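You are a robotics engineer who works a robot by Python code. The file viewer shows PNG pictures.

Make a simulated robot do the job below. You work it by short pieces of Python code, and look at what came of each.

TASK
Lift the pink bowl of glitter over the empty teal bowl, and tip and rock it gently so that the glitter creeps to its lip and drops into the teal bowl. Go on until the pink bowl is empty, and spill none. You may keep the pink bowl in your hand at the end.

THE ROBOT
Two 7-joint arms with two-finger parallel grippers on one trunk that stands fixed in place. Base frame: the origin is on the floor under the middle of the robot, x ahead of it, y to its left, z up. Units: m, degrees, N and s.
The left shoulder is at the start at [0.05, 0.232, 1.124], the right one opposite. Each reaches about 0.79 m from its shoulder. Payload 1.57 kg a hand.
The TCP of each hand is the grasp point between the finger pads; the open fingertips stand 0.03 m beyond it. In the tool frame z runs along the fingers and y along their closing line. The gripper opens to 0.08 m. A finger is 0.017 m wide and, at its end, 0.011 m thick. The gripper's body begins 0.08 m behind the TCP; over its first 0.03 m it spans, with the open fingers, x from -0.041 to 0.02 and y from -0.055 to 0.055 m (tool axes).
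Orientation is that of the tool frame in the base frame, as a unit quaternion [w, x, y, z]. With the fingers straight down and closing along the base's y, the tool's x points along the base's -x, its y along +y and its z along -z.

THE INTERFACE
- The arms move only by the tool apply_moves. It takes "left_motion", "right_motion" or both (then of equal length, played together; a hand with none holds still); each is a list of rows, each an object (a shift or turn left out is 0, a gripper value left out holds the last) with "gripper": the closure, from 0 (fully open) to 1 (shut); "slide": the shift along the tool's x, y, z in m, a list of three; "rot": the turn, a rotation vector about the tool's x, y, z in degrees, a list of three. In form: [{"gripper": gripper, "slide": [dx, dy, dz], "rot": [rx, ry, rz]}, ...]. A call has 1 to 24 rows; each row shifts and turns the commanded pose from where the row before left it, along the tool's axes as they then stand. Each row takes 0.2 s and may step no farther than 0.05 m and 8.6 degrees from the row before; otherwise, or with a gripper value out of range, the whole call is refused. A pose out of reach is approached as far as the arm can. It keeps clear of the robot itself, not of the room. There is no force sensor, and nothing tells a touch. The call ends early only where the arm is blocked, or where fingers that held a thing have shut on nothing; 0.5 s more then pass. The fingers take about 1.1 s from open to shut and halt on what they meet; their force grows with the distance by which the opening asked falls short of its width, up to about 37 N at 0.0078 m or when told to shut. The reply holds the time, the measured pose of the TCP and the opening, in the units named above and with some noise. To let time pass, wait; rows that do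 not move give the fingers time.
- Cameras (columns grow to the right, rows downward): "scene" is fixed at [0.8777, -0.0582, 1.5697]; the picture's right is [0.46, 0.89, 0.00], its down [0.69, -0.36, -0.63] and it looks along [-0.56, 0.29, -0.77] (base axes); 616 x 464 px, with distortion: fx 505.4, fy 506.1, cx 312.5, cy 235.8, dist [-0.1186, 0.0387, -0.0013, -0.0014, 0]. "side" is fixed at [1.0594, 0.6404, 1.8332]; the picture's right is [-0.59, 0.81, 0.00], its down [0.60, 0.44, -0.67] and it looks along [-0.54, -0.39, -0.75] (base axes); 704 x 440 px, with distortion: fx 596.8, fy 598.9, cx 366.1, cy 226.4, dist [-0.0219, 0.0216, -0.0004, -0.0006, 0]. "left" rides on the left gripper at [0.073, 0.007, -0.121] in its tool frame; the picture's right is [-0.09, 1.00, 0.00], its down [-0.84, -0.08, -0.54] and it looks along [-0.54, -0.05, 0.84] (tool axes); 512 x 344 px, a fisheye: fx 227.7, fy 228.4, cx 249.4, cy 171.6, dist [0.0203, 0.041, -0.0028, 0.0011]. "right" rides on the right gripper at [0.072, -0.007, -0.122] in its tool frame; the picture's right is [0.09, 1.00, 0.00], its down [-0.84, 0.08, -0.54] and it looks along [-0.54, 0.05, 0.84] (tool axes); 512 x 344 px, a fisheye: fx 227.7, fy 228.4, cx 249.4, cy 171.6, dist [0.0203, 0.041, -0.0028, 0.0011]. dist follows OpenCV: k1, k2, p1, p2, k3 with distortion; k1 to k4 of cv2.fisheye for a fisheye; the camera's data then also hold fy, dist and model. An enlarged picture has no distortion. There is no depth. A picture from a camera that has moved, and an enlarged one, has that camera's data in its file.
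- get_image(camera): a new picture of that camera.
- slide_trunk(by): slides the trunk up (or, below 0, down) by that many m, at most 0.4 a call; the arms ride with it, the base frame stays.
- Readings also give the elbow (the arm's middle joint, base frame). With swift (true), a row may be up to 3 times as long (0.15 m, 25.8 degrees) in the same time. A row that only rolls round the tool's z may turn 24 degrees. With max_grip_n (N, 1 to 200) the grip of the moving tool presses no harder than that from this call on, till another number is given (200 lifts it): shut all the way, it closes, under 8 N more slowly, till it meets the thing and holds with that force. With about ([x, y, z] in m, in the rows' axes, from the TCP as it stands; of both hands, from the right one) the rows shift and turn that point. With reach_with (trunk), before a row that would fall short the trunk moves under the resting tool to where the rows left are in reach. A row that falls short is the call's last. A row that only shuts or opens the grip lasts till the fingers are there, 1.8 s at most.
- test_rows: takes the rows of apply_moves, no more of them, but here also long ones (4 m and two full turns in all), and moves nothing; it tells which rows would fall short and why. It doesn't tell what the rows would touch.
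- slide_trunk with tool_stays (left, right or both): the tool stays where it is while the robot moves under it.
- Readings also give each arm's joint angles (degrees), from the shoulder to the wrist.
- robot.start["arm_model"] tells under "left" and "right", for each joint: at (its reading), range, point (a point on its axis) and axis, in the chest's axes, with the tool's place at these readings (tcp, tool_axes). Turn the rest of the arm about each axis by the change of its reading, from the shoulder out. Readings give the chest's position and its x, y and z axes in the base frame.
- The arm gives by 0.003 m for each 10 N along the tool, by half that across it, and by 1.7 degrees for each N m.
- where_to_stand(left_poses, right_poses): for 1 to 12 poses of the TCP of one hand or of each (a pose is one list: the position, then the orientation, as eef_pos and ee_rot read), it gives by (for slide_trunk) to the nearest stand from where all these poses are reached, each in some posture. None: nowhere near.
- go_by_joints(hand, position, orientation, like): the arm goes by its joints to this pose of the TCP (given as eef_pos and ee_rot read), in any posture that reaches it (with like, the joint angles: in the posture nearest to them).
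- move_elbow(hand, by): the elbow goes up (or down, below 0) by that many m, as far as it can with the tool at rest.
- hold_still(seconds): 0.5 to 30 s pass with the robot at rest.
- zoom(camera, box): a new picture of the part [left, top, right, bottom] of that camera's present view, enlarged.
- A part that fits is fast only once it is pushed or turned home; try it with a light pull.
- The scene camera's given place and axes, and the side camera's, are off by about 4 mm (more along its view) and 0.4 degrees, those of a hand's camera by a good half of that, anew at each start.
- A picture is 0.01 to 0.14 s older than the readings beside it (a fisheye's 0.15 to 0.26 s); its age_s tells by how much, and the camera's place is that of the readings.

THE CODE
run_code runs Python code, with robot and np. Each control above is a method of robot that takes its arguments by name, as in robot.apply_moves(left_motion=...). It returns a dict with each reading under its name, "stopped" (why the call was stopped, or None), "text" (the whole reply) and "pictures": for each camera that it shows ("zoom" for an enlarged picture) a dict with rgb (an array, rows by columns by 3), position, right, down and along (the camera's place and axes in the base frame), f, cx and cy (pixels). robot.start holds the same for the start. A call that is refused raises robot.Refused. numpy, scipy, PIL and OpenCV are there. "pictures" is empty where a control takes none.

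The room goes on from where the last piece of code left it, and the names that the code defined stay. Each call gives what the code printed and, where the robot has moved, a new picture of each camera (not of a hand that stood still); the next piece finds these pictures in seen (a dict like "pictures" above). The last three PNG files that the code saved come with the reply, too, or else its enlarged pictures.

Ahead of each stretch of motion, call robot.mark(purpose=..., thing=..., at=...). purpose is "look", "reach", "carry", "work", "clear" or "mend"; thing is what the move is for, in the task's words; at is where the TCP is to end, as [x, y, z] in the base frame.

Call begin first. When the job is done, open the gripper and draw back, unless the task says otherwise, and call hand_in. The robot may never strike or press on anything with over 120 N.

Request:
begin()

```text
The code runs in /workdir/runs/start0.
t: 0.0
left_eef_pos: [0.3338, 0.329, 1.1452]
left_ee_rot: [0.0, -0.001, 1.0, 0.0]
left_grip_width: 0.08
left_joint angles: [-5.6, 127.0, 29.5, 106.8, 131.8, -96.9, 31.3]
left_elbow: [0.0823, 0.4607, 1.3058]
right_eef_pos: [0.4093, 0.0265, 1.1036]
right_ee_rot: [0.0, 0.0, 1.0, 0.0]
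right_grip_width: 0.0802
right_joint angles: [108.7, 3.6, -77.3, 75.7, -74.5, 107.4, -103.5]
right_elbow: [0.3307, -0.2318, 1.2241]
trunk travel left (down, up): [-0.292, 0.15]
chest position: [0.0001, -0.0001, 1.1242]
chest axes: [[1.0, 0.0, 0.0], [0.0, 1.0, 0.0], [0.0, 0.0, 1.0]]
at 0 s; pictures: scene, right, left, side
```

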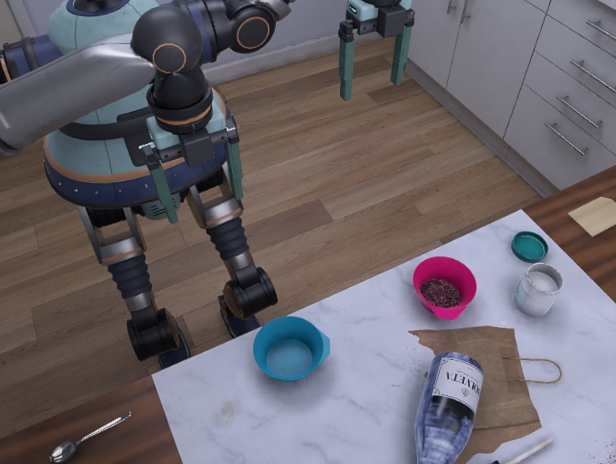

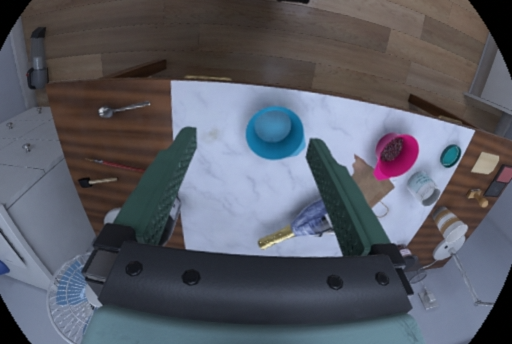

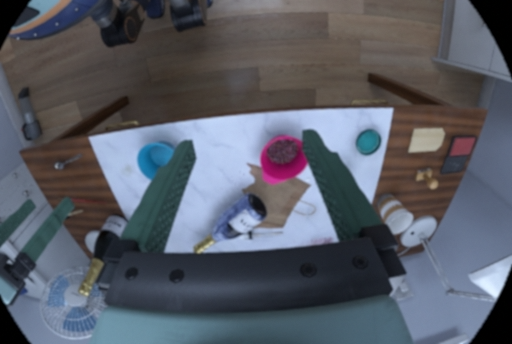

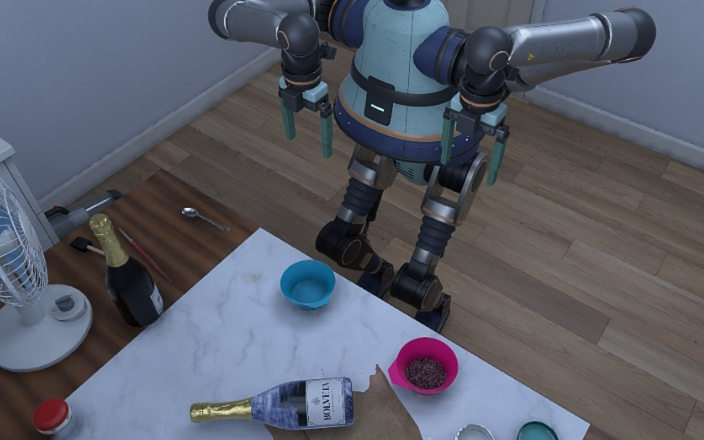

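```python
import cv2, json
from PIL import Image
st=robot.start
print(st.keys())
print(json.dumps(st['arm_model'],default=lambda o:o.tolist())[:4000])
for k,p in st['pictures'].items():
    print(k,{a:(b if a!='rgb' else b.shape) for a,b in p.items()})
Z={}
def zoom(name,cam,box):
    r=robot.zoom(camera=cam,box=box)
    p=r['pictures']['zoom']; Z[name]=p
    Image.fromarray(p['rgb']).save(name+'.png')
    print(name,{a:(b if a!='rgb' else b.shape) for a,b in p.items()})
zoom('sc_p','scene',[390,235,500,335])
zoom('si_p','side',[370,320,480,415])
zoom('l_p','left',[240,120,320,195])
```

```text
dict_keys(['stopped', 'text', 't', 'left_eef_pos', 'left_ee_rot', 'left_grip_width', 'left_joint angles', 'left_elbow', 'right_eef_pos', 'right_ee_rot', 'right_grip_width', 'right_joint angles', 'right_elbow', 'trunk travel left (down, up)', 'chest position', 'chest axes', 'pictures', 'arm_model'])
{"left": {"at": [-5.57, 126.98, 29.53, 106.82, 131.81, -96.92, 31.34], "range": [[-66.0, 170.0], [-23.0, 147.0], [-147.0, 147.0], [2.0, 144.0], [-164.0, 164.0], [-115.0, 115.0], [-172.0, 172.0]], "point": [[0.05, 0.1677, 0.0], [0.05, 0.2321, 0.0], [0.0552, 0.3027, 0.0529], [0.0853, 0.4614, 0.1825], [0.169, 0.428, 0.2067], [0.3335, 0.3283, 0.2302], [0.3335, 0.3282, 0.1752]], "axis": [[0.0, -1.0, 0.0], [0.9953, 0.0, -0.097], [-0.0584, -0.7989, -0.5987], [0.4231, 0.5234, -0.7396], [-0.8487, 0.5149, -0.121], [-0.5187, -0.855, -0.0003], [-0.0006, 0.0, 1.0]], "slides": [false, false, false, false, false, false, false], "tcp": [0.3336, 0.3282, 0.0202], "tool_axes": [[-1.0, -0.0016, -0.0006], [-0.0016, 1.0, 0.0], [0.0006, 0.0, -1.0]]}, "right": {"at": [108.73, 3.61, -77.33, 75.65, -74.54, 107.43, -103.48], "range": [[-66.0, 170.0], [-23.0, 147.0], [-147.0, 147.0], [2.0, 144.0], [-164.0, 164.0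], [-115.0, 115.0], [-172.0, 172.0]], "point": [[0.05, -0.1677, 0.0], [0.05, -0.2321, 0.0], [0.1335, -0.2377, 0.0283], [0.3281, -0.2312, 0.0989], [0.3668, -0.1526, 0.1314], [0.4099, 0.0272, 0.1895], [0.4099, 0.0272, 0.1345]], "axis": [[0.0, -1.0, 0.0], [0.3212, 0.0, -0.947], [0.9451, -0.063, 0.3205], [-0.3264, -0.2189, 0.9195], [0.2224, 0.9277, 0.2998], [-0.9725, 0.2331, 0.0001], [0.0, 0.0002, -1.0]], "slides": [false, false, false, false, false, false, false], "tcp": [0.4098, 0.0272, -0.0205], "tool_axes": [[-1.0, 0.0, 0.0], [0.0, 1.0, 0.0002], [0.0, 0.0002, -1.0]]}}
scene {'position': array([ 0.8777, -0.0582,  1.5697]), 'right': array([0.4594, 0.8882, 0.    ]), 'down': array([ 0.6872, -0.3555, -0.6336]), 'along': array([-0.5628,  0.2911, -0.7737]), 'f': 505.4, 'cx': 312.5, 'cy': 235.8, 'fy': 506.1, 'dist': array([-0.1186,  0.0387, -0.0013, -0.0014,  0.    ]), 'model': 'radial', 'age_s': 0.046, 'rgb': (464, 616, 3)}
right {'position': array([0.3392, 0.0222, 1.2234]), 'right': array([-9.280e-02,  9.957e-01, -3.000e-04]), 'down': array([0.8369, 0.0781, 0.5417]), 'along': array([ 0.5394,  0.0501, -0.8406]), 'f': 227.7, 'cx': 249.4, 'cy': 171.6, 'fy': 228.4, 'dist': array([ 0.0203,  0.041 , -0.0028,  0.0011]), 'model': 'fisheye', 'age_s': 0.189, 'rgb': (344, 512, 3)}
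left {'position': array([0.2615, 0.3338, 1.2653]), 'right': array([0.0899, 0.996 , 0.0016]), 'down': array([ 0.8367, -0.0765,  0.5423]), 'along': array([ 0.5402, -0.0474, -0.8401]), 'f': 227.7, 'cx': 249.4, 'cy': 171.6, 'fy': 228.4, 'dist': array([ 0.0203,  0.041 , -0.0028,  0.0011]), 'model': 'fisheye', 'age_s': 0.165, 'rgb': (344, 512, 3)}
side {'position': array([1.0594, 0.6404, 1.8332]), 'right': array([-0.5885,  0.8085,  0.    ]), 'down': array([ 0.6029,  0.4388, -0.6663]), 'along': array([-0.5387, -0.3921, -0.7457]), 'f': 596.8, 'cx': 366.1, 'cy': 226.4, 'fy': 598.9, 'dist': array([-0.0219,  0.0216, -0.0004, -0.0006,  0.    ]), 'model': 'radial', 'age_s': 0.068, 'rgb': (440, 704, 3)}
sc_p {'position': array([ 0.8777, -0.0582,  1.5697]), 'right': array([0.4594, 0.8882, 0.    ]), 'down': array([ 0.6872, -0.3555, -0.6336]), 'along': array([-0.5628,  0.2911, -0.7737]), 'f': 2284.6, 'cx': -301.5, 'cy': 3.4, 'age_s': 0.046, 'rgb': (462, 616, 3)}
si_p {'position': array([1.0594, 0.6404, 1.8332]), 'right': array([-0.5885,  0.8085,  0.    ]), 'down': array([ 0.6029,  0.4388, -0.6663]), 'along': array([-0.5387, -0.3921, -0.7457]), 'f': 2767.1, 'cx': 78.0, 'cy': -432.7, 'age_s': 0.068, 'rgb': (442, 704, 3)}
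l_p {'position': array([0.2615, 0.3338, 1.2653]), 'right': array([0.0899, 0.996 , 0.0016]), 'down': array([ 0.8367, -0.0765,  0.5423]), 'along': array([ 0.5402, -0.0474, -0.8401]), 'f': 1395.9, 'cx': 58.4, 'cy': 346.9, 'age_s': 0.165, 'rgb': (512, 512, 3)}
at 0 s; pictures: sc_p.png, si_p.png, l_p.png
```

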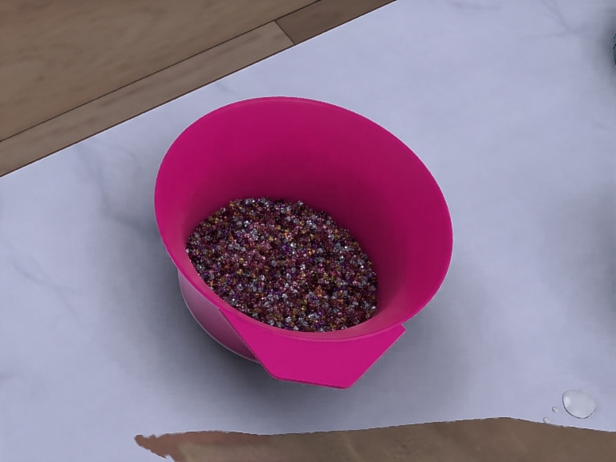

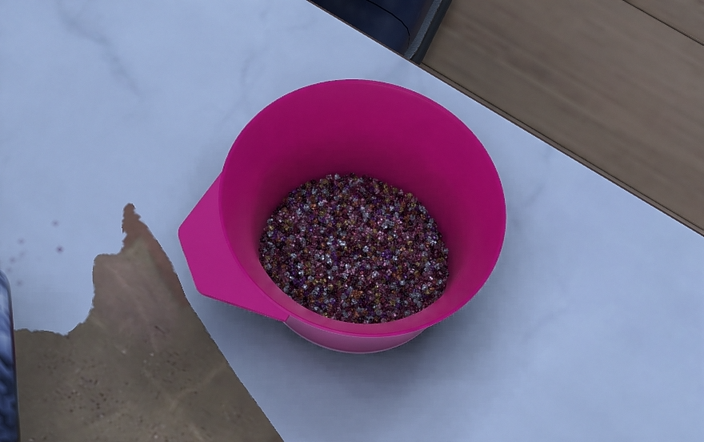

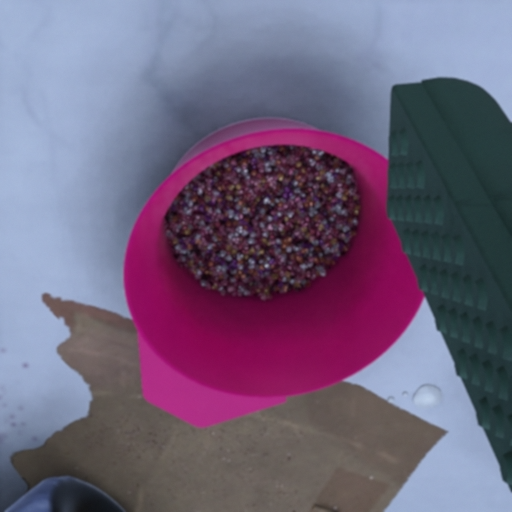

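```python
zoom('r_p','right',[360,120,435,190])
zoom('sc_t','scene',[235,300,345,400])
zoom('si_t','side',[255,240,365,335])
zoom('r_t','right',[235,95,315,170])
```

```text
r_p {'position': array([0.3392, 0.0222, 1.2234]), 'right': array([-9.280e-02,  9.957e-01, -3.000e-04]), 'down': array([0.8369, 0.0781, 0.5417]), 'along': array([ 0.5394,  0.0501, -0.8406]), 'f': 1006.8, 'cx': -528.2, 'cy': 349.3, 'age_s': 0.189, 'rgb': (512, 512, 3)}
sc_t {'position': array([ 0.8777, -0.0582,  1.5697]), 'right': array([0.4594, 0.8882, 0.    ]), 'down': array([ 0.6872, -0.3555, -0.6336]), 'along': array([-0.5628,  0.2911, -0.7737]), 'f': 2280.7, 'cx': 410.7, 'cy': -290.2, 'age_s': 0.046, 'rgb': (462, 616, 3)}
si_t {'position': array([1.0594, 0.6404, 1.8332]), 'right': array([-0.5885,  0.8085,  0.    ]), 'down': array([ 0.6029,  0.4388, -0.6663]), 'along': array([-0.5387, -0.3921, -0.7457]), 'f': 2779.4, 'cx': 613.5, 'cy': -63.2, 'age_s': 0.068, 'rgb': (442, 704, 3)}
r_t {'position': array([0.3392, 0.0222, 1.2234]), 'right': array([-9.280e-02,  9.957e-01, -3.000e-04]), 'down': array([0.8369, 0.0781, 0.5417]), 'along': array([ 0.5394,  0.0501, -0.8406]), 'f': 1374.0, 'cx': 90.2, 'cy': 505.6, 'age_s': 0.189, 'rgb': (512, 512, 3)}
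at 0 s; pictures: sc_t.png, si_t.png, r_t.png
```

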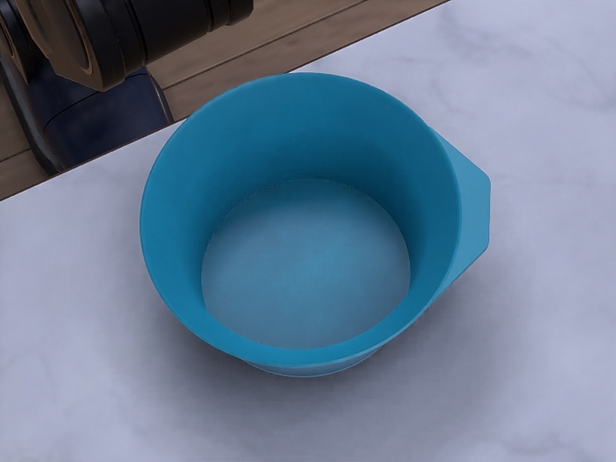

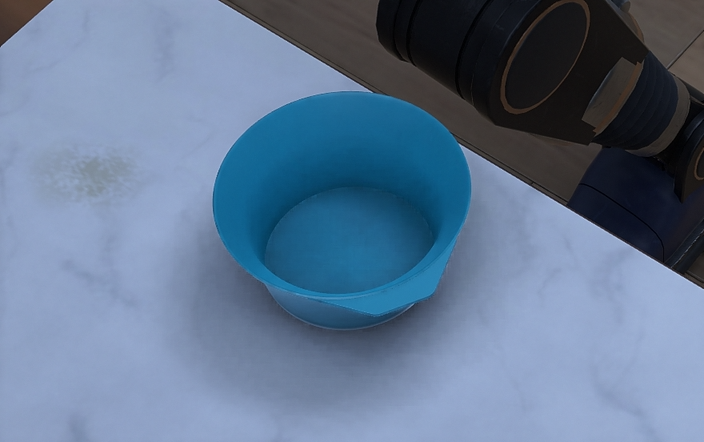

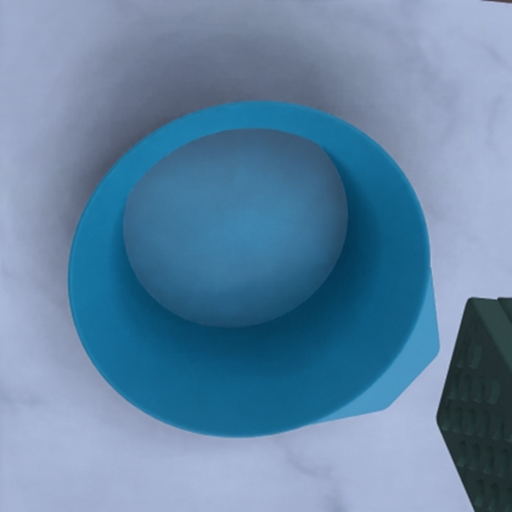

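View /workdir/runs/start0/r_p.png

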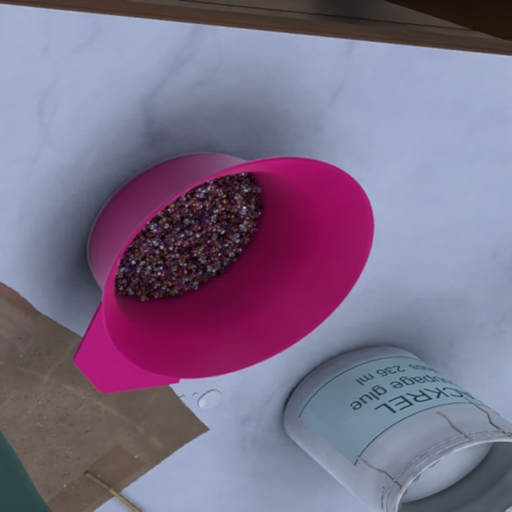

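```python
from scipy.optimize import least_squares
from scipy.spatial.transform import Rotation as Rot
def ray(p,uv):
    uv=np.atleast_2d(np.array(uv,float))
    d=((uv[:,0]-p['cx'])/p['f'])[:,None]*p['right']+((uv[:,1]-p['cy'])/p['f'])[:,None]*p['down']+p['along']
    return d/np.linalg.norm(d,axis=1)[:,None]
def proj(p,X):
    X=np.atleast_2d(X)-p['position']
    c=np.stack([X@p['right'],X@p['down'],X@p['along']],1)
    if 'dist' in p:
        K=np.array([[p['f'],0,p['cx']],[0,p['fy'],p['cy']],[0,0,1]])
        if p['model']=='fisheye':
            return cv2.fisheye.projectPoints(c[None],np.zeros(3),np.zeros(3),K,p['dist'])[0].reshape(-1,2)
        return cv2.projectPoints(c,np.zeros(3),np.zeros(3),K,p['dist'])[0].reshape(-1,2)
    return np.stack([p['cx']+p['f']*c[:,0]/c[:,2],p['cy']+p['f']*c[:,1]/c[:,2]],1)
def onz(p,uv,z):
    d=ray(p,uv); return p['position']+d*((z-p['position'][2])/d[:,2])[:,None]
def tri(obs):
    A=np.zeros((3,3));b=np.zeros(3)
    for n,uv in obs:
        d=ray(Z[n],uv)[0];M=np.eye(3)-np.outer(d,d);A+=M;b+=M@Z[n]['position']
    X=np.linalg.solve(A,b)
    return X,[np.round(proj(Z[n],X)[0]-uv,1) for n,uv in obs]
def contour(n,col):
    h=cv2.cvtColor(Z[n]['rgb'],cv2.COLOR_RGB2HSV)
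    if col=='p': m=(h[...,0]>150)&(h[...,0]<176)&(h[...,1]>130)
    else: m=(h[...,0]>92)&(h[...,0]<105)&(h[...,1]>140)&(h[...,2]>70)
    cs,_=cv2.findContours(m.astype(np.uint8),cv2.RETR_EXTERNAL,cv2.CHAIN_APPROX_NONE)
    return max(cs,key=cv2.contourArea)[:,0,:].astype(float)
P={}
c=contour('sc_p','p');P['sc_p']=c[(c[:,1]<255)|((c[:,0]>415))]
c=contour('si_p','p');P['si_p']=c[(c[:,1]<165)|((c[:,0]>440))]
c=contour('l_p','p');P['l_p']=c[((c[:,0]<160)&(c[:,1]<315))|((c[:,0]>295)&(c[:,1]>310))|((c[:,0]>330)&(c[:,0]<380))]
c=contour('r_p','p');P['r_p']=c[((c[:,0]>260))|((c[:,0]>190)&(c[:,1]>310))]
T={}
c=contour('sc_t','t');T['sc_t']=c[(c[:,1]<345)&(c[:,0]<420)&((c[:,0]<240)|(c[:,1]<150))]
c=contour('si_t','t');T['si_t']=c[(c[:,1]<220)|(c[:,0]<250)]
c=contour('r_t','t');T['r_t']=c[(c[:,1]<255)|(c[:,0]<290)]
def fit(P,x0):
    def res(x):
        return np.concatenate([np.linalg.norm(onz(Z[n],uv,x[2])[:,:2]-x[:2],axis=1)-x[3] for n,uv in P.items()])
    r=least_squares(res,x0,loss='soft_l1',f_scale=0.002)
    print(r.x,np.std(r.fun))
    for n,uv in P.items():
        q=onz(Z[n],uv,r.x[2])[:,:2]
        s=least_squares(lambda y:np.linalg.norm(q-y[:2],axis=1)-y[2],r.x[[0,1,3]],loss='soft_l1',f_scale=0.001)
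        print(' ',n,s.x,np.std(s.fun))
    return r.x
pk=fit(P,[.45,.37,.85,.05]); tl=fit(T,[.45,.07,.85,.05])
print('tab A',tri([('sc_p',(273,377)),('si_p',(178,232)),('l_p',(144,397)),('r_p',(75,362))]))
print('tab B',tri([('sc_p',(347,388)),('si_p',(198,292)),('l_p',(199,426)),('r_p',(101,392))]))
print('teal tab A',tri([('sc_t',(490,178)),('si_t',(434,294)),('r_t',(440,353))]))
print('teal tab B',tri([('sc_t',(489,246)),('si_t',(378,316)),('r_t',(385,410))]))
print('drop',tri([('sc_p',(579,404)),('l_p',(427,396)),('r_p',(210,399))]))
print('paper',tri([('sc_p',(136,437)),('si_p',(130,204)),('l_p',(43,295))]))
```

```text
[0.53115278 0.39847064 0.80311309 0.05946958] 0.0028817300639131832
  sc_p [0.52935877 0.39593794 0.05904563] 0.00012729079888241777
  si_p [0.53183589 0.40161912 0.0590467 ] 0.00012598561487390286
  l_p [0.5317403  0.39381161 0.05837785] 0.00020124897953606398
  r_p [0.53343425 0.40314694 0.05897574] 0.00015854341761038754
[0.51577944 0.08940501 0.80291998 0.05913549] 0.002066066929667077
  sc_t [0.51407093 0.08429856 0.05904607] 0.00011804244275905376
  si_t [0.51567006 0.0902423  0.05905696] 0.0001815411458734829
  r_t [0.51631373 0.0906364  0.05913271] 9.386405489603433e-05
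tab A (array([0.58600004, 0.34362969, 0.80337045]), [array([ 8.1, -1.8]), array([-6.1, -7.6]), array([9.2, 0.1]), array([-7.4, -4.4])])
tab B (array([0.60293093, 0.36538347, 0.80279848]), [array([ 7. , -0.5]), array([-5.9, -7.9]), array([9.4, 0.1]), array([-6.4, -4.1])])
teal tab A (array([0.53452432, 0.1572886 , 0.8028465 ]), [array([11.3, -2.4]), array([-3.6, -3. ]), array([-6. , -6.1])])
teal tab B (array([0.55813177, 0.14389775, 0.80208291]), [array([11.3, -2.3]), array([-4.3, -3. ]), array([-4.7, -6.4])])
drop (array([0.63218926, 0.46803616, 0.75595874]), [array([-0.8, -4.2]), array([4.5, 4. ]), array([-6.1, -2.6])])
paper (array([0.5636052 , 0.30362257, 0.75019054]), [array([4.1, 2.2]), array([-7.3, -6.3]), array([ 6.7, -4.8])])
at 0 s; pictures: none, as the robot has not moved
```

```python
def circfit(q):
    s=least_squares(lambda y:np.linalg.norm(q[:,:2]-y[:2],axis=1)-y[2],[*q[:,:2].mean(0),.04]);return s.x
def level(n,uv,cen):
    s=least_squares(lambda y:np.linalg.norm(onz(Z[n],uv,y[0])[:,:2]-cen,axis=1)-y[1],[.76,.04]);return s.x,np.std(s.fun)
print('floor r_t',level('r_t',[(124,225),(145,282),(185,316),(232,327),(290,311),(335,263),(348,215),(335,163),(135,178)],[0.51631,0.09064]))
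print('floor sc_t',level('sc_t',[(201,275),(215,230),(255,192),(308,178),(360,191),(398,225),(411,268)],[0.51407,0.0843]))
print('base sc_t',level('sc_t',[(245,362),(270,373),(305,378),(340,372),(365,360),(382,347)],[0.51407,0.0843]))
print('floor si_t',level('si_t',[(265,255),(280,218),(315,194),(352,187),(395,196),(425,220),(434,240)],[0.51567,0.09024]))
print('base si_t',level('si_t',[(272,297),(295,319),(340,330),(380,324),(412,306)],[0.51567,0.09024]))
print('base r_p',level('r_p',[(88,255),(95,222),(125,185),(160,163),(200,153)],[0.53343,0.40315]))
print('base l_p',level('l_p',[(175,167),(200,141),(235,122),(270,117),(305,123)],[0.53174,0.39381]))
print('glitter l_p',level('l_p',[(166,225),(178,262),(210,288),(250,297),(295,290),(335,262),(358,225),(358,185)],[0.53174,0.39381]))
print('glitter si_p',level('si_p',[(260,250),(272,213),(305,184),(350,174),(400,187),(435,220),(449,260)],[0.53184,0.40162]))
# full-frame undistorted rays
def full(p,uv):
    K=np.array([[p['f'],0,p['cx']],[0,p['fy'],p['cy']],[0,0,1]]);uv=np.array(uv,float).reshape(-1,1,2)
    n=(cv2.fisheye.undistortPoints(uv,K,p['dist']) if p['model']=='fisheye' else cv2.undistortPoints(uv,K,p['dist'])).reshape(-1,2)
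    d=n[:,:1]*p['right']+n[:,1:]*p['down']+p['along'];return d/np.linalg.norm(d,axis=1)[:,None]
def fz(p,uv,z):
    d=full(p,uv);return p['position']+d*((z-p['position'][2])/d[:,2])[:,None]
S=st['pictures']
def trif(obs,S=S):
    A=np.zeros((3,3));b=np.zeros(3)
    for n,uv in obs:
        d=full(S[n],uv)[0];M=np.eye(3)-np.outer(d,d);A+=M;b+=M@S[n]['position']
    return np.linalg.solve(A,b)
print('jar top',trif([('scene',(544,278)),('right',(431,196)),('side',(474,438))]))
print('lid',fz(S['scene'],(529,246),.76))
print('lying bottle base',fz(S['side'],(352,402),.795),'neck',fz(S['side'],(192,412),.78))
print('standing bottle',fz(S['side'],(143,310),.75))
print('slab',fz(S['scene'],[(152,375),(522,209)],.752))
zoom('sc_w','scene',[380,200,616,464])
zoom('sc_g','scene',[115,60,275,240])
zoom('si_g','side',[425,15,545,195])
```

```text
floor r_t (array([0.75366047, 0.04004507]), np.float64(0.0006948633695445035))
floor sc_t (array([0.75294312, 0.04049972]), np.float64(0.00023969992768125995))
base sc_t (array([0.75227475, 0.04170678]), np.float64(0.00010458377343220851))
floor si_t (array([0.75277291, 0.04034658]), np.float64(0.0003198750390123373))
base si_t (array([0.75275272, 0.04221077]), np.float64(0.00024530159373247363))
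base r_p (array([0.75408696, 0.04172875]), np.float64(0.00024039398726704526))
base l_p (array([0.75316569, 0.04109745]), np.float64(0.0001367592530061378))
glitter l_p (array([0.75647578, 0.03983431]), np.float64(0.0003105034734556968))
glitter si_p (array([0.75673971, 0.04008527]), np.float64(0.0004195756714712957))
jar top [0.62100508 0.5481946  0.83356614]
lid [[0.5207032  0.63452765 0.76      ]]
lying bottle base [[0.67601731 0.32912459 0.795     ]] neck [[0.86148965 0.09642156 0.78      ]]
standing bottle [[ 0.75759286 -0.1776379   0.75      ]]
slab [[ 0.43222414 -0.14108952  0.752     ]
 [ 0.42980133  0.70106494  0.752     ]]
sc_w {'position': array([ 0.8777, -0.0582,  1.5697]), 'right': array([0.4594, 0.8882, 0.    ]), 'down': array([ 0.6872, -0.3555, -0.6336]), 'along': array([-0.5628,  0.2911, -0.7737]), 'f': 831.6, 'cx': 66.3, 'cy': 60.9, 'age_s': 0.046, 'rgb': (462, 616, 3)}
sc_g {'position': array([ 0.8777, -0.0582,  1.5697]), 'right': array([0.4594, 0.8882, 0.    ]), 'down': array([ 0.6872, -0.3555, -0.6336]), 'along': array([-0.5628,  0.2911, -0.7737]), 'f': 1262.6, 'cx': 608.5, 'cy': 451.1, 'age_s': 0.046, 'rgb': (462, 616, 3)}
si_g {'position': array([1.0594, 0.6404, 1.8332]), 'right': array([-0.5885,  0.8085,  0.    ]), 'down': array([ 0.6029,  0.4388, -0.6663]), 'along': array([-0.5387, -0.3921, -0.7457]), 'f': 1463.1, 'cx': 59.5, 'cy': 518.3, 'age_s': 0.068, 'rgb': (442, 704, 3)}
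at 0 s; pictures: sc_w.png, sc_g.png, si_g.png
```

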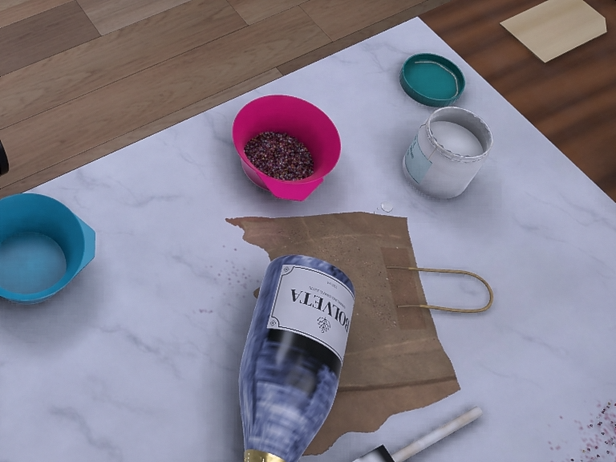

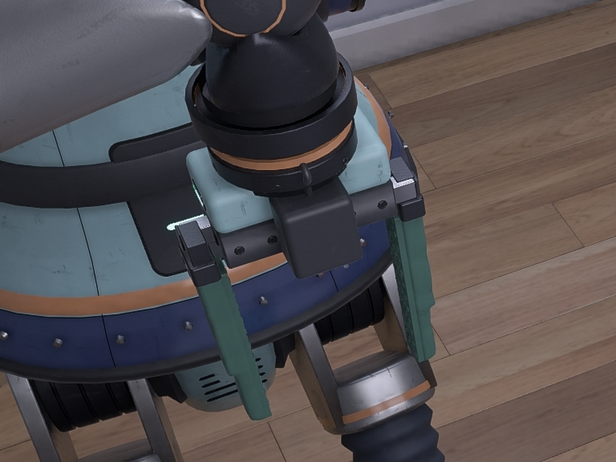

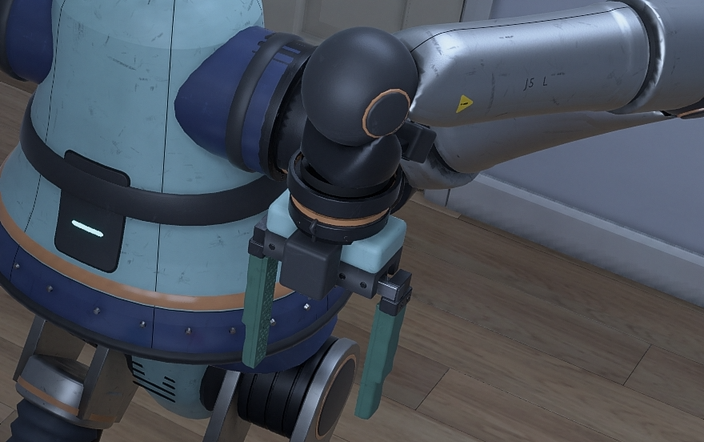

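```python
zs=np.arange(0.753,0.8035,0.005)
print(np.round(zs,3))
def prof(n,uvs,cen):
    for uv in uvs:
        print(n,uv,np.round([1000*np.linalg.norm(onz(Z[n],uv,z)[0,:2]-cen) for z in zs],1))
print('inner (lower bounds)')
prof('r_t',[(250,128),(200,136),(160,156),(135,178),(300,134),(325,149)],[0.51631,0.09064])
prof('sc_t',[(300,350),(240,335),(212,312),(203,295),(370,328),(400,305),(409,288)],[0.51407,0.0843])
prof('si_t',[(340,294),(290,284),(268,268),(263,260),(420,262),(433,243)],[0.51567,0.09024])
prof('l_p',[(270,145),(220,160),(180,193),(165,218),(330,153),(350,166)],[0.53174,0.39381])
print('outer (upper bounds)')
prof('r_p',[(92,272),(97,282),(103,291),(225,155),(245,160)],[0.53343,0.40315])
prof('sc_p',[(178,272),(179,283),(182,295)],[0.52936,0.39594])
q=onz(Z['l_p'],[(138,333),(287,398)],.803)[:,:2]-[0.53174,0.39381];print(np.degrees(np.arctan2(q[:,1],q[:,0])))
q=onz(Z['si_p'],[(221,175),(286,320)],.803)[:,:2]-[0.53184,0.40162];print(np.degrees(np.arctan2(q[:,1],q[:,0])))
```

```text
[0.753 0.758 0.763 0.768 0.773 0.778 0.783 0.788 0.793 0.798 0.803]
inner (lower bounds)
r_t (250, 128) [35.2 36.7 38.2 39.7 41.3 42.8 44.4 46.  47.6 49.1 50.7]
r_t (200, 136) [35.  36.6 38.2 39.9 41.5 43.1 44.8 46.4 48.1 49.7 51.3]
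r_t (160, 156) [37.1 38.5 39.8 41.2 42.6 44.1 45.5 47.  48.5 49.9 51.5]
r_t (135, 178) [39.9 40.8 41.8 42.8 43.9 45.  46.2 47.4 48.7 49.9 51.2]
r_t (300, 134) [39.  39.9 41.  42.  43.1 44.3 45.5 46.7 48.  49.2 50.6]
r_t (325, 149) [40.8 41.3 41.9 42.6 43.3 44.1 45.  45.9 46.9 47.9 49. ]
sc_t (300, 350) [31.  33.2 35.4 37.6 39.8 42.  44.2 46.3 48.5 50.7 52.9]
sc_t (240, 335) [34.7 36.1 37.6 39.1 40.7 42.4 44.1 45.9 47.7 49.5 51.4]
sc_t (212, 312) [38.5 39.1 39.8 40.7 41.6 42.6 43.8 45.  46.4 47.8 49.2]
sc_t (203, 295) [40.  40.1 40.3 40.7 41.3 41.9 42.7 43.6 44.6 45.7 46.9]
sc_t (370, 328) [33.5 35.1 36.8 38.5 40.3 42.1 44.  45.9 47.8 49.7 51.7]
sc_t (400, 305) [38.6 39.5 40.5 41.5 42.7 44.  45.3 46.7 48.2 49.8 51.4]
sc_t (409, 288) [40.3 40.7 41.3 41.9 42.7 43.6 44.6 45.7 46.9 48.2 49.6]
si_t (340, 294) [22.4 25.7 29.1 32.5 35.9 39.3 42.7 46.2 49.6 53.1 56.5]
si_t (290, 284) [31.5 32.9 34.6 36.5 38.7 41.1 43.6 46.2 49.  51.9 54.8]
si_t (268, 268) [38.6 38.7 39.2 39.9 40.9 42.3 43.8 45.6 47.6 49.8 52.2]
si_t (263, 260) [40.8 40.4 40.3 40.6 41.2 42.1 43.3 44.7 46.4 48.3 50.4]
si_t (420, 262) [33.8 34.8 36.1 37.7 39.6 41.7 43.9 46.3 48.9 51.6 54.4]
si_t (433, 243) [39.8 39.7 40.  40.5 41.4 42.6 44.  45.7 47.5 49.6 51.8]
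l_p (270, 145) [29.1 31.3 33.6 35.9 38.2 40.6 42.9 45.3 47.6 50.  52.4]
l_p (220, 160) [28.9 31.2 33.5 35.8 38.1 40.4 42.7 45.1 47.5 49.8 52.2]
l_p (180, 193) [34.5 35.6 36.9 38.3 39.8 41.4 43.1 44.8 46.7 48.6 50.6]
l_p (165, 218) [39.4 39.7 40.2 40.8 41.6 42.5 43.6 44.8 46.1 47.5 49.1]
l_p (330, 153) [36.2 37.2 38.3 39.5 40.9 42.3 43.9 45.6 47.3 49.1 51. ]
l_p (350, 166) [39.7 39.9 40.4 41.  41.8 42.7 43.7 44.9 46.2 47.7 49.2]
outer (upper bounds)
r_p (92, 272) [41.8 43.1 44.8 46.8 49.2 51.9 54.7 57.8 61.  64.4 67.9]
r_p (97, 282) [42.5 43.  44.  45.4 47.2 49.3 51.8 54.5 57.4 60.5 63.8]
r_p (103, 291) [43.8 43.6 43.8 44.5 45.6 47.2 49.1 51.4 54.  56.8 59.8]
r_p (225, 155) [41.4 42.5 44.  45.9 48.2 50.7 53.5 56.5 59.7 63.  66.5]
r_p (245, 160) [43.2 43.2 43.6 44.4 45.8 47.5 49.6 52.  54.6 57.5 60.6]
sc_p (178, 272) [41.5 42.5 43.8 45.3 47.  48.8 50.9 53.  55.3 57.8 60.3]
sc_p (179, 283) [41.6 43.  44.6 46.5 48.5 50.6 52.9 55.3 57.8 60.4 63. ]
sc_p (182, 295) [41.7 43.5 45.5 47.7 50.  52.4 54.9 57.5 60.2 62.9 65.7]
[-66.73911737   3.48523591]
[-66.93363391   2.9605421 ]
at 0 s; pictures: none, as the robot has not moved
```

```python
from scipy.spatial.transform import Slerp
def q2R(q): return Rot.from_quat([q[1],q[2],q[3],q[0]])
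def R2q(R): q=R.as_quat(); return [q[3],q[0],q[1],q[2]]
def pose(r): return np.array(r['left_eef_pos']),q2R(r['left_ee_rot'])
def rows_from(p0,R0,poses,grips=None):
    rows=[]
    for i,(p,R) in enumerate(poses):
        row={'slide':R0.inv().apply(p-p0).tolist(),'rot':(R0.inv()*R).as_rotvec(degrees=True).tolist()}
        if grips is not None and grips[i] is not None: row['gripper']=float(grips[i])
        rows.append(row);p0,R0=p,R
    return rows
ZT=0.7525;H=0.0505
def rin(h): return 0.0403+0.018*(h/H)**3
def grasp(cen,az,sl=28,htip=0.021,zt=ZT):
    a=np.radians(az);s=np.radians(sl)
    out=np.array([np.cos(a),np.sin(a),0]);up=np.array([0,0,1.])
    z=-out*np.sin(s)-up*np.cos(s); y=-out*np.cos(s)+up*np.sin(s); x=np.cross(y,z)
    tip=np.array([cen[0],cen[1],zt+htip])+out*(rin(htip)+0.0015)+y*0.003
    return tip-0.03*z,Rot.from_matrix(np.stack([x,y,z],1))
AM=st['arm_model']['left']
def fk(q,chest=np.array([0,0,1.1242])):
    pts=np.array(AM['point'],float);ax=np.array(AM['axis'],float);tcp=np.array(AM['tcp']);A=np.array(AM['tool_axes'],float)
    for i in range(7):
        R=Rot.from_rotvec(ax[i]/np.linalg.norm(ax[i])*np.radians(q[i]-AM['at'][i]));o=pts[i].copy()
        if i<6:
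            pts[i+1:]=R.apply(pts[i+1:]-o)+o;ax[i+1:]=R.apply(ax[i+1:])
        tcp=R.apply(tcp-o)+o;A=R.apply(A)
    return tcp+chest,Rot.from_matrix(A.T),pts+chest
lo,hi=np.array(AM['range']).T
def ik(p,R,q0):
    def f(q):
        t,Rq,_=fk(q);return np.concatenate([(t-p)*1000,(R.inv()*Rq).as_rotvec(degrees=True)*3,(q-q0)*0.02])
    r=least_squares(f,np.clip(q0,lo+3.01,hi-3.01),bounds=(lo+3,hi-3));return r.x,np.abs(r.fun[:6]).max()
AZ=-95
pg,Rg=grasp(pk,AZ)
# bowl frame: origin base centre, x toward the lip (opposite the grip), z up
RB0=Rot.from_euler('z',AZ+180,degrees=True);pB0=np.array([pk[0],pk[1],ZT])
tB=RB0.inv().apply(pg-pB0);RtB=RB0.inv()*Rg
LIP=np.array([0.059,0,H])
def bowl(lip,yaw,tilt):
    RB=Rot.from_euler('z',yaw,degrees=True)*Rot.from_euler('y',tilt,degrees=True)
    return np.array(lip)-RB.apply(LIP),RB
def tool(lip,yaw,tilt):
    pB,RB=bowl(lip,yaw,tilt);return pB+RB.apply(tB),RB*RtB
lip0=pB0+RB0.apply(LIP)
p0,R0=pose(st)
pre=(pg-0.055*Rg.apply([0,0,1]),Rg)
for yaw in (90,105):
    seq=[pre,(pg,Rg),tool(lip0+[0,0,.08],85,0),tool([.52,.28,.875],(85+yaw)/2,15),tool([.516,.16,.855],yaw,45),tool([.516,.10,.83],yaw,70),tool([.516,.085,.81],yaw,90),tool([.516,.085,.805],yaw,115),tool([.516,.085,.805],yaw,140)]
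    q=np.array(st['left_joint angles'],float);pp,RR=p0,R0
    for p,R in seq:
        for s in (1/3,2/3,1):
            q,e=ik(pp+(p-pp)*s,RR*Rot.from_rotvec((RR.inv()*R).as_rotvec()*s),q)
        pp,RR=p,R;pts=fk(q)[2]
        print(np.round(p,3),np.round(q),round(e,1),'elb',np.round(pts[3],2),'wr',np.round(pts[5],3),'cam',np.round(p+R.apply([.073,.007,-.121]),3))
    print(robot.test_rows(left_motion=rows_from(p0,R0,seq))['text'])
```

```text
[0.524 0.318 0.85 ] [-63. 144.  36.  94.  89. -62.  46.] 23.6 elb [0.28 0.4  1.22] wr [0.469 0.26  1.061] cam [0.447 0.274 0.96 ]
[0.526 0.344 0.801] [-63. 144.  27.  94.  88. -50.  47.] 29.5 elb [0.28 0.4  1.22] wr [0.458 0.295 1.025] cam [0.449 0.3   0.912]
[0.526 0.344 0.881] [-63. 144.  38.  89.  91. -69.  40.] 15.0 elb [0.28 0.4  1.22] wr [0.489 0.267 1.08 ] cam [0.449 0.3   0.992]
[0.515 0.17  0.903] [-63. 144.  53.  99. 100. -63.  53.] 33.2 elb [0.28 0.39 1.23] wr [0.454 0.193 1.124] cam [0.441 0.153 1.022]
[0.516 0.079 0.934] [-63. 144.  55.  98. 122. -45.  46.] 27.1 elb [0.28 0.39 1.23] wr [0.459 0.193 1.135] cam [0.443 0.121 1.048]
[0.516 0.06  0.936] [-63. 144.  46.  96. 157. -32.  16.] 21.9 elb [0.28 0.39 1.22] wr [0.468 0.222 1.1  ] cam [0.443 0.146 1.021]
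[0.516 0.083 0.924] [-63. 142.  45.  97. 161. -29.  12.] 48.3 elb [0.27 0.4  1.22] wr [0.462 0.235 1.09 ] cam [0.443 0.194 0.974]
[0.516 0.132 0.909] [-63. 127.  44. 105. 161. -27.   8.] 101.4 elb [0.22 0.46 1.2 ] wr [0.426 0.3   1.075] cam [0.443 0.253 0.908]
[0.516 0.171 0.879] [-63. 113.  43. 110. 161. -26.   6.] 158.0 elb [0.17 0.5  1.17] wr [0.388 0.349 1.054] cam [0.443 0.281 0.827]
left hand would fall short: row 1, 2, 3, 4, 5, 6, 7, 8, 9 (row 1: joint 1, 2 at its end (1 is at the shoulder); short by 0.044 m and 4.0 degrees; the last pose is in reach with the trunk moved by -0.1 m; with reach_with the robot looks for a place from which the rows are in reach)
[0.524 0.318 0.85 ] [-63. 144.  36.  94.  89. -62.  46.] 23.6 elb [0.28 0.4  1.22] wr [0.469 0.26  1.061] cam [0.447 0.274 0.96 ]
[0.526 0.344 0.801] [-63. 144.  27.  94.  88. -50.  47.] 29.5 elb [0.28 0.4  1.22] wr [0.458 0.295 1.025] cam [0.449 0.3   0.912]
[0.526 0.344 0.881] [-63. 144.  38.  89.  91. -69.  40.] 15.0 elb [0.28 0.4  1.22] wr [0.489 0.267 1.08 ] cam [0.449 0.3   0.992]
[0.53  0.17  0.903] [-63. 144.  52.  97. 102. -62.  57.] 40.3 elb [0.28 0.39 1.23] wr [0.463 0.201 1.126] cam [0.459 0.144 1.022]
[0.537 0.081 0.934] [-63. 144.  54.  97. 118. -42.  62.] 30.3 elb [0.28 0.39 1.23] wr [0.462 0.196 1.133] cam [0.456 0.103 1.048]
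[0.526 0.061 0.936] [-63. 144.  46.  98. 148. -24.  36.] 15.7 elb [0.28 0.39 1.22] wr [0.459 0.214 1.097] cam [0.434 0.125 1.021]
[0.516 0.083 0.924] [-63. 140.  43. 103. 161. -15.  21.] 34.5 elb [0.27 0.41 1.22] wr [0.438 0.234 1.073] cam [0.417 0.171 0.974]
[0.504 0.13  0.909] [-63. 124.  43. 113. 161. -12.  14.] 87.6 elb [0.21 0.47 1.19] wr [0.393 0.292 1.059] cam [0.402 0.228 0.908]
[0.494 0.168 0.879] [-63. 108.  41. 118. 161. -14.   8.] 146.6 elb [0.15 0.51 1.16] wr [0.351 0.342 1.04 ] cam [0.395 0.255 0.827]
left hand would fall short: row 1, 2, 3, 4, 5, 6, 7, 8, 9 (row 1: joint 1, 2 at its end (1 is at the shoulder); short by 0.044 m and 4.0 degrees; another posture of the arm reaches the last pose; with reach_with the robot looks for a place from which the rows are in reach)
at 0 s; pictures: scene, side
```

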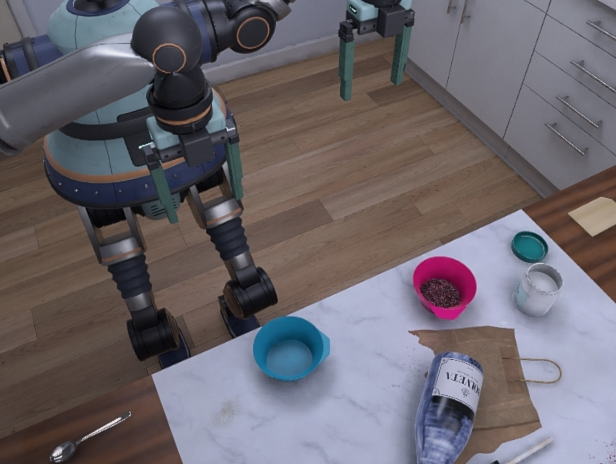

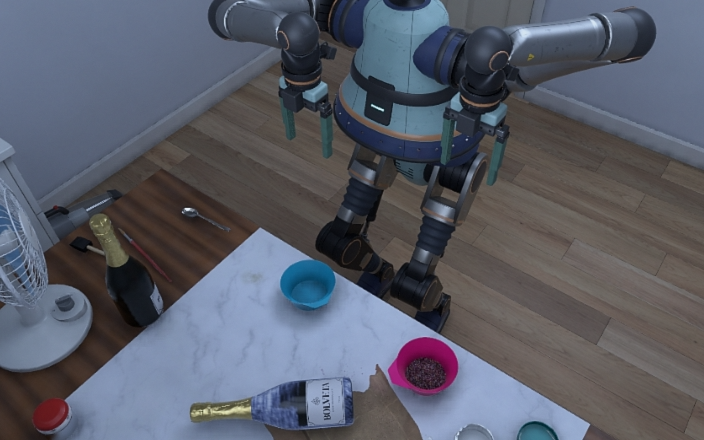

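```python
import time
PT=np.array(AM['point'],float);AX=np.array(AM['axis'],float);AX/=np.linalg.norm(AX,axis=1)[:,None]
KX=[np.array([[0,-a[2],a[1]],[a[2],0,-a[0]],[-a[1],a[0],0]]) for a in AX];KX2=[k@k for k in KX]
AT=np.array(AM['at']);TC=np.array(AM['tcp']);TA=np.array(AM['tool_axes'],float).T
CH=np.array([0,0,1.1242])
def fk(q,chest=None):
    chest=CH if chest is None else chest
    R=np.eye(3);t=chest.copy();pts=[]
    for i,d in enumerate(np.radians(np.array(q)-AT)):
        pts.append(R@PT[i]+t)
        Ri=np.eye(3)+np.sin(d)*KX[i]+(1-np.cos(d))*KX2[i]
        t=t+R@(PT[i]-Ri@PT[i]);R=R@Ri
    return R@TC+t,R@TA,np.array(pts)
def ik(p,R,q0):
    M=R.as_matrix()
    def f(q):
        t,Rq,_=fk(q);return np.concatenate([(t-p)*1000,(Rq-M).ravel()*120,(q-q0)*0.02])
    r=least_squares(f,np.clip(q0,lo+3.01,hi-3.01),bounds=(lo+3,hi-3),max_nfev=40);return r.x,np.abs(r.fun[:12]).max()
rng=np.random.default_rng(0);sols=[]
t0=time.time()
for k in range(40):
    q,e=ik(*pre,rng.uniform(lo,hi))
    if e<1: sols.append(q)
yaw=95
seq=[pre,(pg,Rg),tool(lip0+[0,0,.06],85,0),tool([.52,.28,.86],(85+yaw)/2,15),tool([.516,.16,.855],yaw,45),tool([.516,.10,.83],yaw,70),tool([.516,.085,.81],yaw,90),tool([.516,.085,.805],yaw,115),tool([.516,.085,.805],yaw,140)]
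for q0 in sorted(sols,key=lambda q:(q[5]>0,q[1])):
    q=q0;es=[]
    for p,R in seq:
        q,e=ik(p,R,q);es.append(e)
    print(np.round(q0),np.round(fk(q0)[2][3],2),'->',np.round(q),np.round(fk(q)[2][3],2),round(max(es),1))
print(time.time()-t0)
```

```text
[  41.   -4.    3.   78.  -36. -112.  -21.] [0.26 0.21 0.91] -> [  38.    5.   30.   36.   93. -112.  -11.] [0.24 0.27 0.9 ] 28.3
[ 109.   23. -144.   78.   98.  -69.   42.] [0.31 0.34 1.2 ] -> [ 40.  26. -43.  36. 161. -94. -24.] [0.24 0.35 0.93] 0.0
[  99.   32. -123.   78.   82.  -82.   42.] [0.31 0.37 1.15] -> [ 40.  26. -43.  36. 161. -94. -24.] [0.24 0.35 0.93] 0.0
[  59.   32.  -57.   78.   36. -112.   25.] [0.28 0.37 1.  ] -> [  35.   14.    1.   36.  120. -103.  -13.] [0.23 0.3  0.9 ] 0.0
[  59.   32.  -57.   78.   36. -112.   25.] [0.28 0.37 1.  ] -> [  35.   14.    1.   36.  120. -103.  -13.] [0.23 0.3  0.9 ] 0.0
[  62.   34.  -62.   78.   40. -110.   27.] [0.28 0.38 1.01] -> [  35.   14.    1.   36.  120. -103.  -13.] [0.23 0.3  0.9 ] 0.0
[  93.   35. -113.   78.   75.  -88.   41.] [0.3  0.38 1.13] -> [ 40.  26. -40.  36. 158. -95. -23.] [0.24 0.35 0.93] 0.0
[ 45. -20.  24.  78. 120. 100. 148.] [0.26 0.14 0.94] -> [ 56.  11. 144.   5. 147. 112. 148.] [0.28 0.3  0.95] 32.0
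[ 45. -20.  24.  78. 121. 100. 148.] [0.26 0.14 0.94] -> [ 56.  11. 144.   5. 147. 112. 148.] [0.28 0.3  0.95] 32.0
[ 102.   30. -129.   78.  -94.   79. -137.] [0.31 0.37 1.17] -> [  30.   -1.   35.   59.  -90.  109. -169.] [0.21 0.24 0.88] 21.0
[  59.   32.  -57.   79. -144.  112. -155.] [0.28 0.38 1.  ] -> [  30.   -1.   35.   59.  -90.  109. -169.] [0.21 0.24 0.88] 21.0
[  98.   33. -122.   78.  -99.   83. -138.] [0.31 0.38 1.15] -> [  30.   -1.   35.   59.  -90.  109. -169.] [0.21 0.24 0.88] 21.0
[  94.   35. -114.   78. -104.   87. -139.] [0.3  0.38 1.13] -> [  30.   -1.   35.   59.  -90.  109. -169.] [0.21 0.24 0.88] 21.0
[  76.   37.  -85.   78. -123.  101. -145.] [0.29 0.39 1.07] -> [  30.   -1.   35.   59.  -90.  109. -169.] [0.21 0.24 0.88] 21.0
2.450059413909912
at 0 s; pictures: none, as the robot has not moved
```

```python
pre=(pg-0.085*Rg.apply([0,0,1]),Rg)
qpre,e=ik(*pre,np.array([103,32,-123,78,82,-82,42.]));print(pre[0],qpre,e)
q0=np.array(st['left_joint angles'])
for s in np.linspace(0,1,11):
    t,M,pts=fk(q0+(qpre-q0)*s);print(np.round(t,3),np.round(M[:,2],2),np.round(pts[3],2))
print('lamp base',fz(S['left'],(418,232),.77),'lamp joint',trif([('left',(447,291)),('right',(474,303))]))
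zoom('l_w','left',[370,170,512,344])
```

```text
[0.52292225 0.30439524 0.87644739] [ 102.54289967   31.12944578 -122.9719467    80.12648933   84.36917097
  -84.81470535   43.01832224] 0.0002835801443668018
[0.334 0.328 1.144] [ 0.  0. -1.] [0.09 0.46 1.31]
[0.335 0.391 1.12 ] [ 0.05 -0.11 -0.99] [0.06 0.49 1.27]
[0.337 0.431 1.075] [ 0.07 -0.23 -0.97] [0.04 0.51 1.22]
[0.345 0.444 1.018] [ 0.06 -0.33 -0.94] [0.05 0.52 1.17]
[0.361 0.428 0.959] [ 0.02 -0.4  -0.92] [0.07 0.53 1.12]
[0.383 0.393 0.909] [-0.06 -0.42 -0.9 ] [0.11 0.52 1.09]
[0.405 0.349 0.871] [-0.14 -0.38 -0.92] [0.16 0.5  1.07]
[0.426 0.31  0.846] [-0.19 -0.25 -0.95] [0.21 0.48 1.07]
[0.45  0.287 0.835] [-0.19 -0.06 -0.98] [0.25 0.45 1.09]
[0.482 0.285 0.842] [-0.11  0.2  -0.97] [0.29 0.41 1.13]
[0.523 0.304 0.876] [ 0.04  0.47 -0.88] [0.31 0.37 1.17]
lamp base [[0.92845713 0.95473642 0.77      ]] lamp joint [1.00265447 0.98540473 1.01672276]
l_w {'position': array([0.2615, 0.3338, 1.2653]), 'right': array([0.0899, 0.996 , 0.0016]), 'down': array([ 0.8367, -0.0765,  0.5423]), 'along': array([ 0.5402, -0.0474, -0.8401]), 'f': 237.5, 'cx': 2.5, 'cy': 2.5, 'age_s': 0.165, 'rgb': (512, 512, 3)}
at 0 s; pictures: l_w.png
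```

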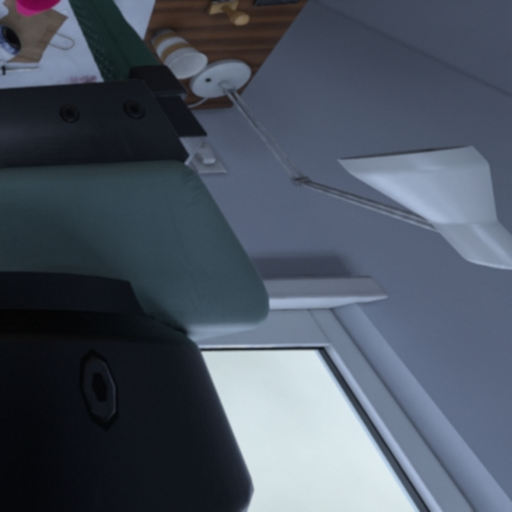

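```python
_,Rh=grasp(pk,AZ,sl=15)
ph=np.array([0.512,0.305,0.915])
qh,e=ik(ph,Rh,np.array([106,34,-130,84,90,-84,40.]));print(qh,e)
zmin=min(fk(q0+(qh-q0)*s)[0][2] for s in np.linspace(0,1,21));print(zmin)
assert zmin>0.87 and e<1
robot.mark(purpose='reach',thing='pink bowl',at=pg.tolist())
r=robot.go_by_joints(hand='left',position=ph.tolist(),orientation=R2q(Rh),like=qh.tolist())
print(r['text'])
```

```text
[ 110.3253086    38.7104328  -123.19460383   83.90118799   95.8951903
  -80.93822161   35.6240798 ] 0.0011130649488433342
0.8851958641878801
t: 4.8
left_eef_pos: [0.5124, 0.3037, 0.9149]
left_ee_rot: [0.007, 0.044, 0.99, 0.132]
left_grip_width: 0.08
left_joint angles: [108.3, 39.7, -119.6, 84.1, 93.6, -83.2, 36.0]
left_elbow: [0.2771, 0.4066, 1.1886]
right_eef_pos: [0.4094, 0.0263, 1.1036]
right_ee_rot: [0.0, 0.0, 1.0, 0.0]
right_grip_width: 0.0802
right_joint angles: [108.6, 3.6, -77.1, 75.6, -74.7, 107.7, -103.5]
right_elbow: [0.3287, -0.2332, 1.2228]
trunk travel left (down, up): [-0.292, 0.15]
chest position: [0.0006, -0.0003, 1.1236]
chest axes: [[1.0, 0.0, 0.0], [0.0, 1.0, 0.0002], [0.0, -0.0002, 1.0]]
at 5 s; pictures: scene, left, side
```

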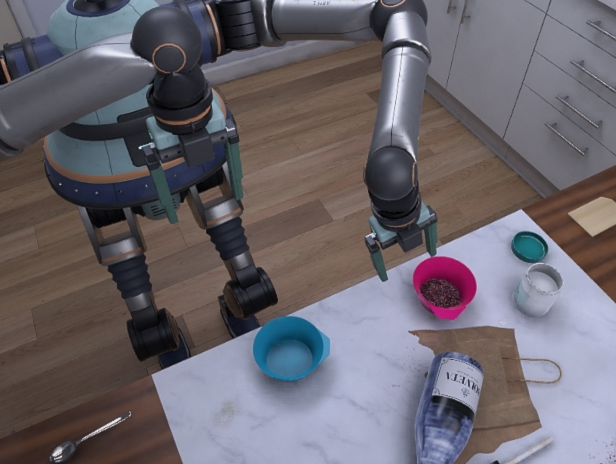

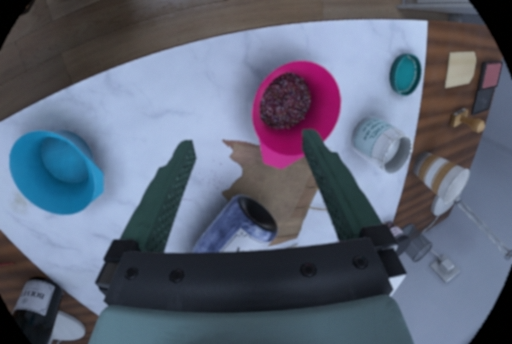

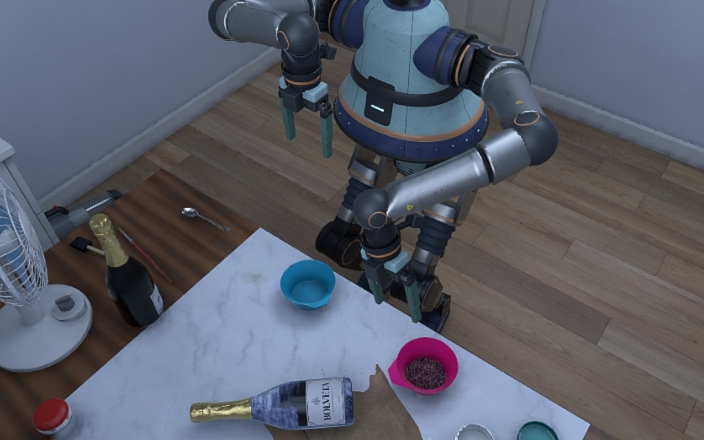

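```python
zoom('l_p2','left',[240,52,352,172])
zoom('l_t2','left',[2,120,112,222])
zoom('l_f','left',[165,110,335,200])
```

```text
l_p2 {'position': array([0.4369, 0.2855, 1.033 ]), 'right': array([0.1745, 0.9493, 0.2614]), 'down': array([ 0.8143, -0.2884,  0.5037]), 'along': array([ 0.5535,  0.125 , -0.8234]), 'f': 834.4, 'cx': 55.2, 'cy': 510.0, 'age_s': 0.175, 'rgb': (512, 512, 3)}
l_t2 {'position': array([0.4369, 0.2855, 1.033 ]), 'right': array([0.1745, 0.9493, 0.2614]), 'down': array([ 0.8143, -0.2884,  0.5037]), 'along': array([ 0.5535,  0.125 , -0.8234]), 'f': 518.6, 'cx': 863.6, 'cy': 257.9, 'age_s': 0.175, 'rgb': (512, 512, 3)}
l_f {'position': array([0.4369, 0.2855, 1.033 ]), 'right': array([0.1745, 0.9493, 0.2614]), 'down': array([ 0.8143, -0.2884,  0.5037]), 'along': array([ 0.5535,  0.125 , -0.8234]), 'f': 640.9, 'cx': 253.9, 'cy': 306.5, 'age_s': 0.175, 'rgb': (512, 512, 3)}
at 5 s; pictures: l_p2.png, l_t2.png, l_f.png
```

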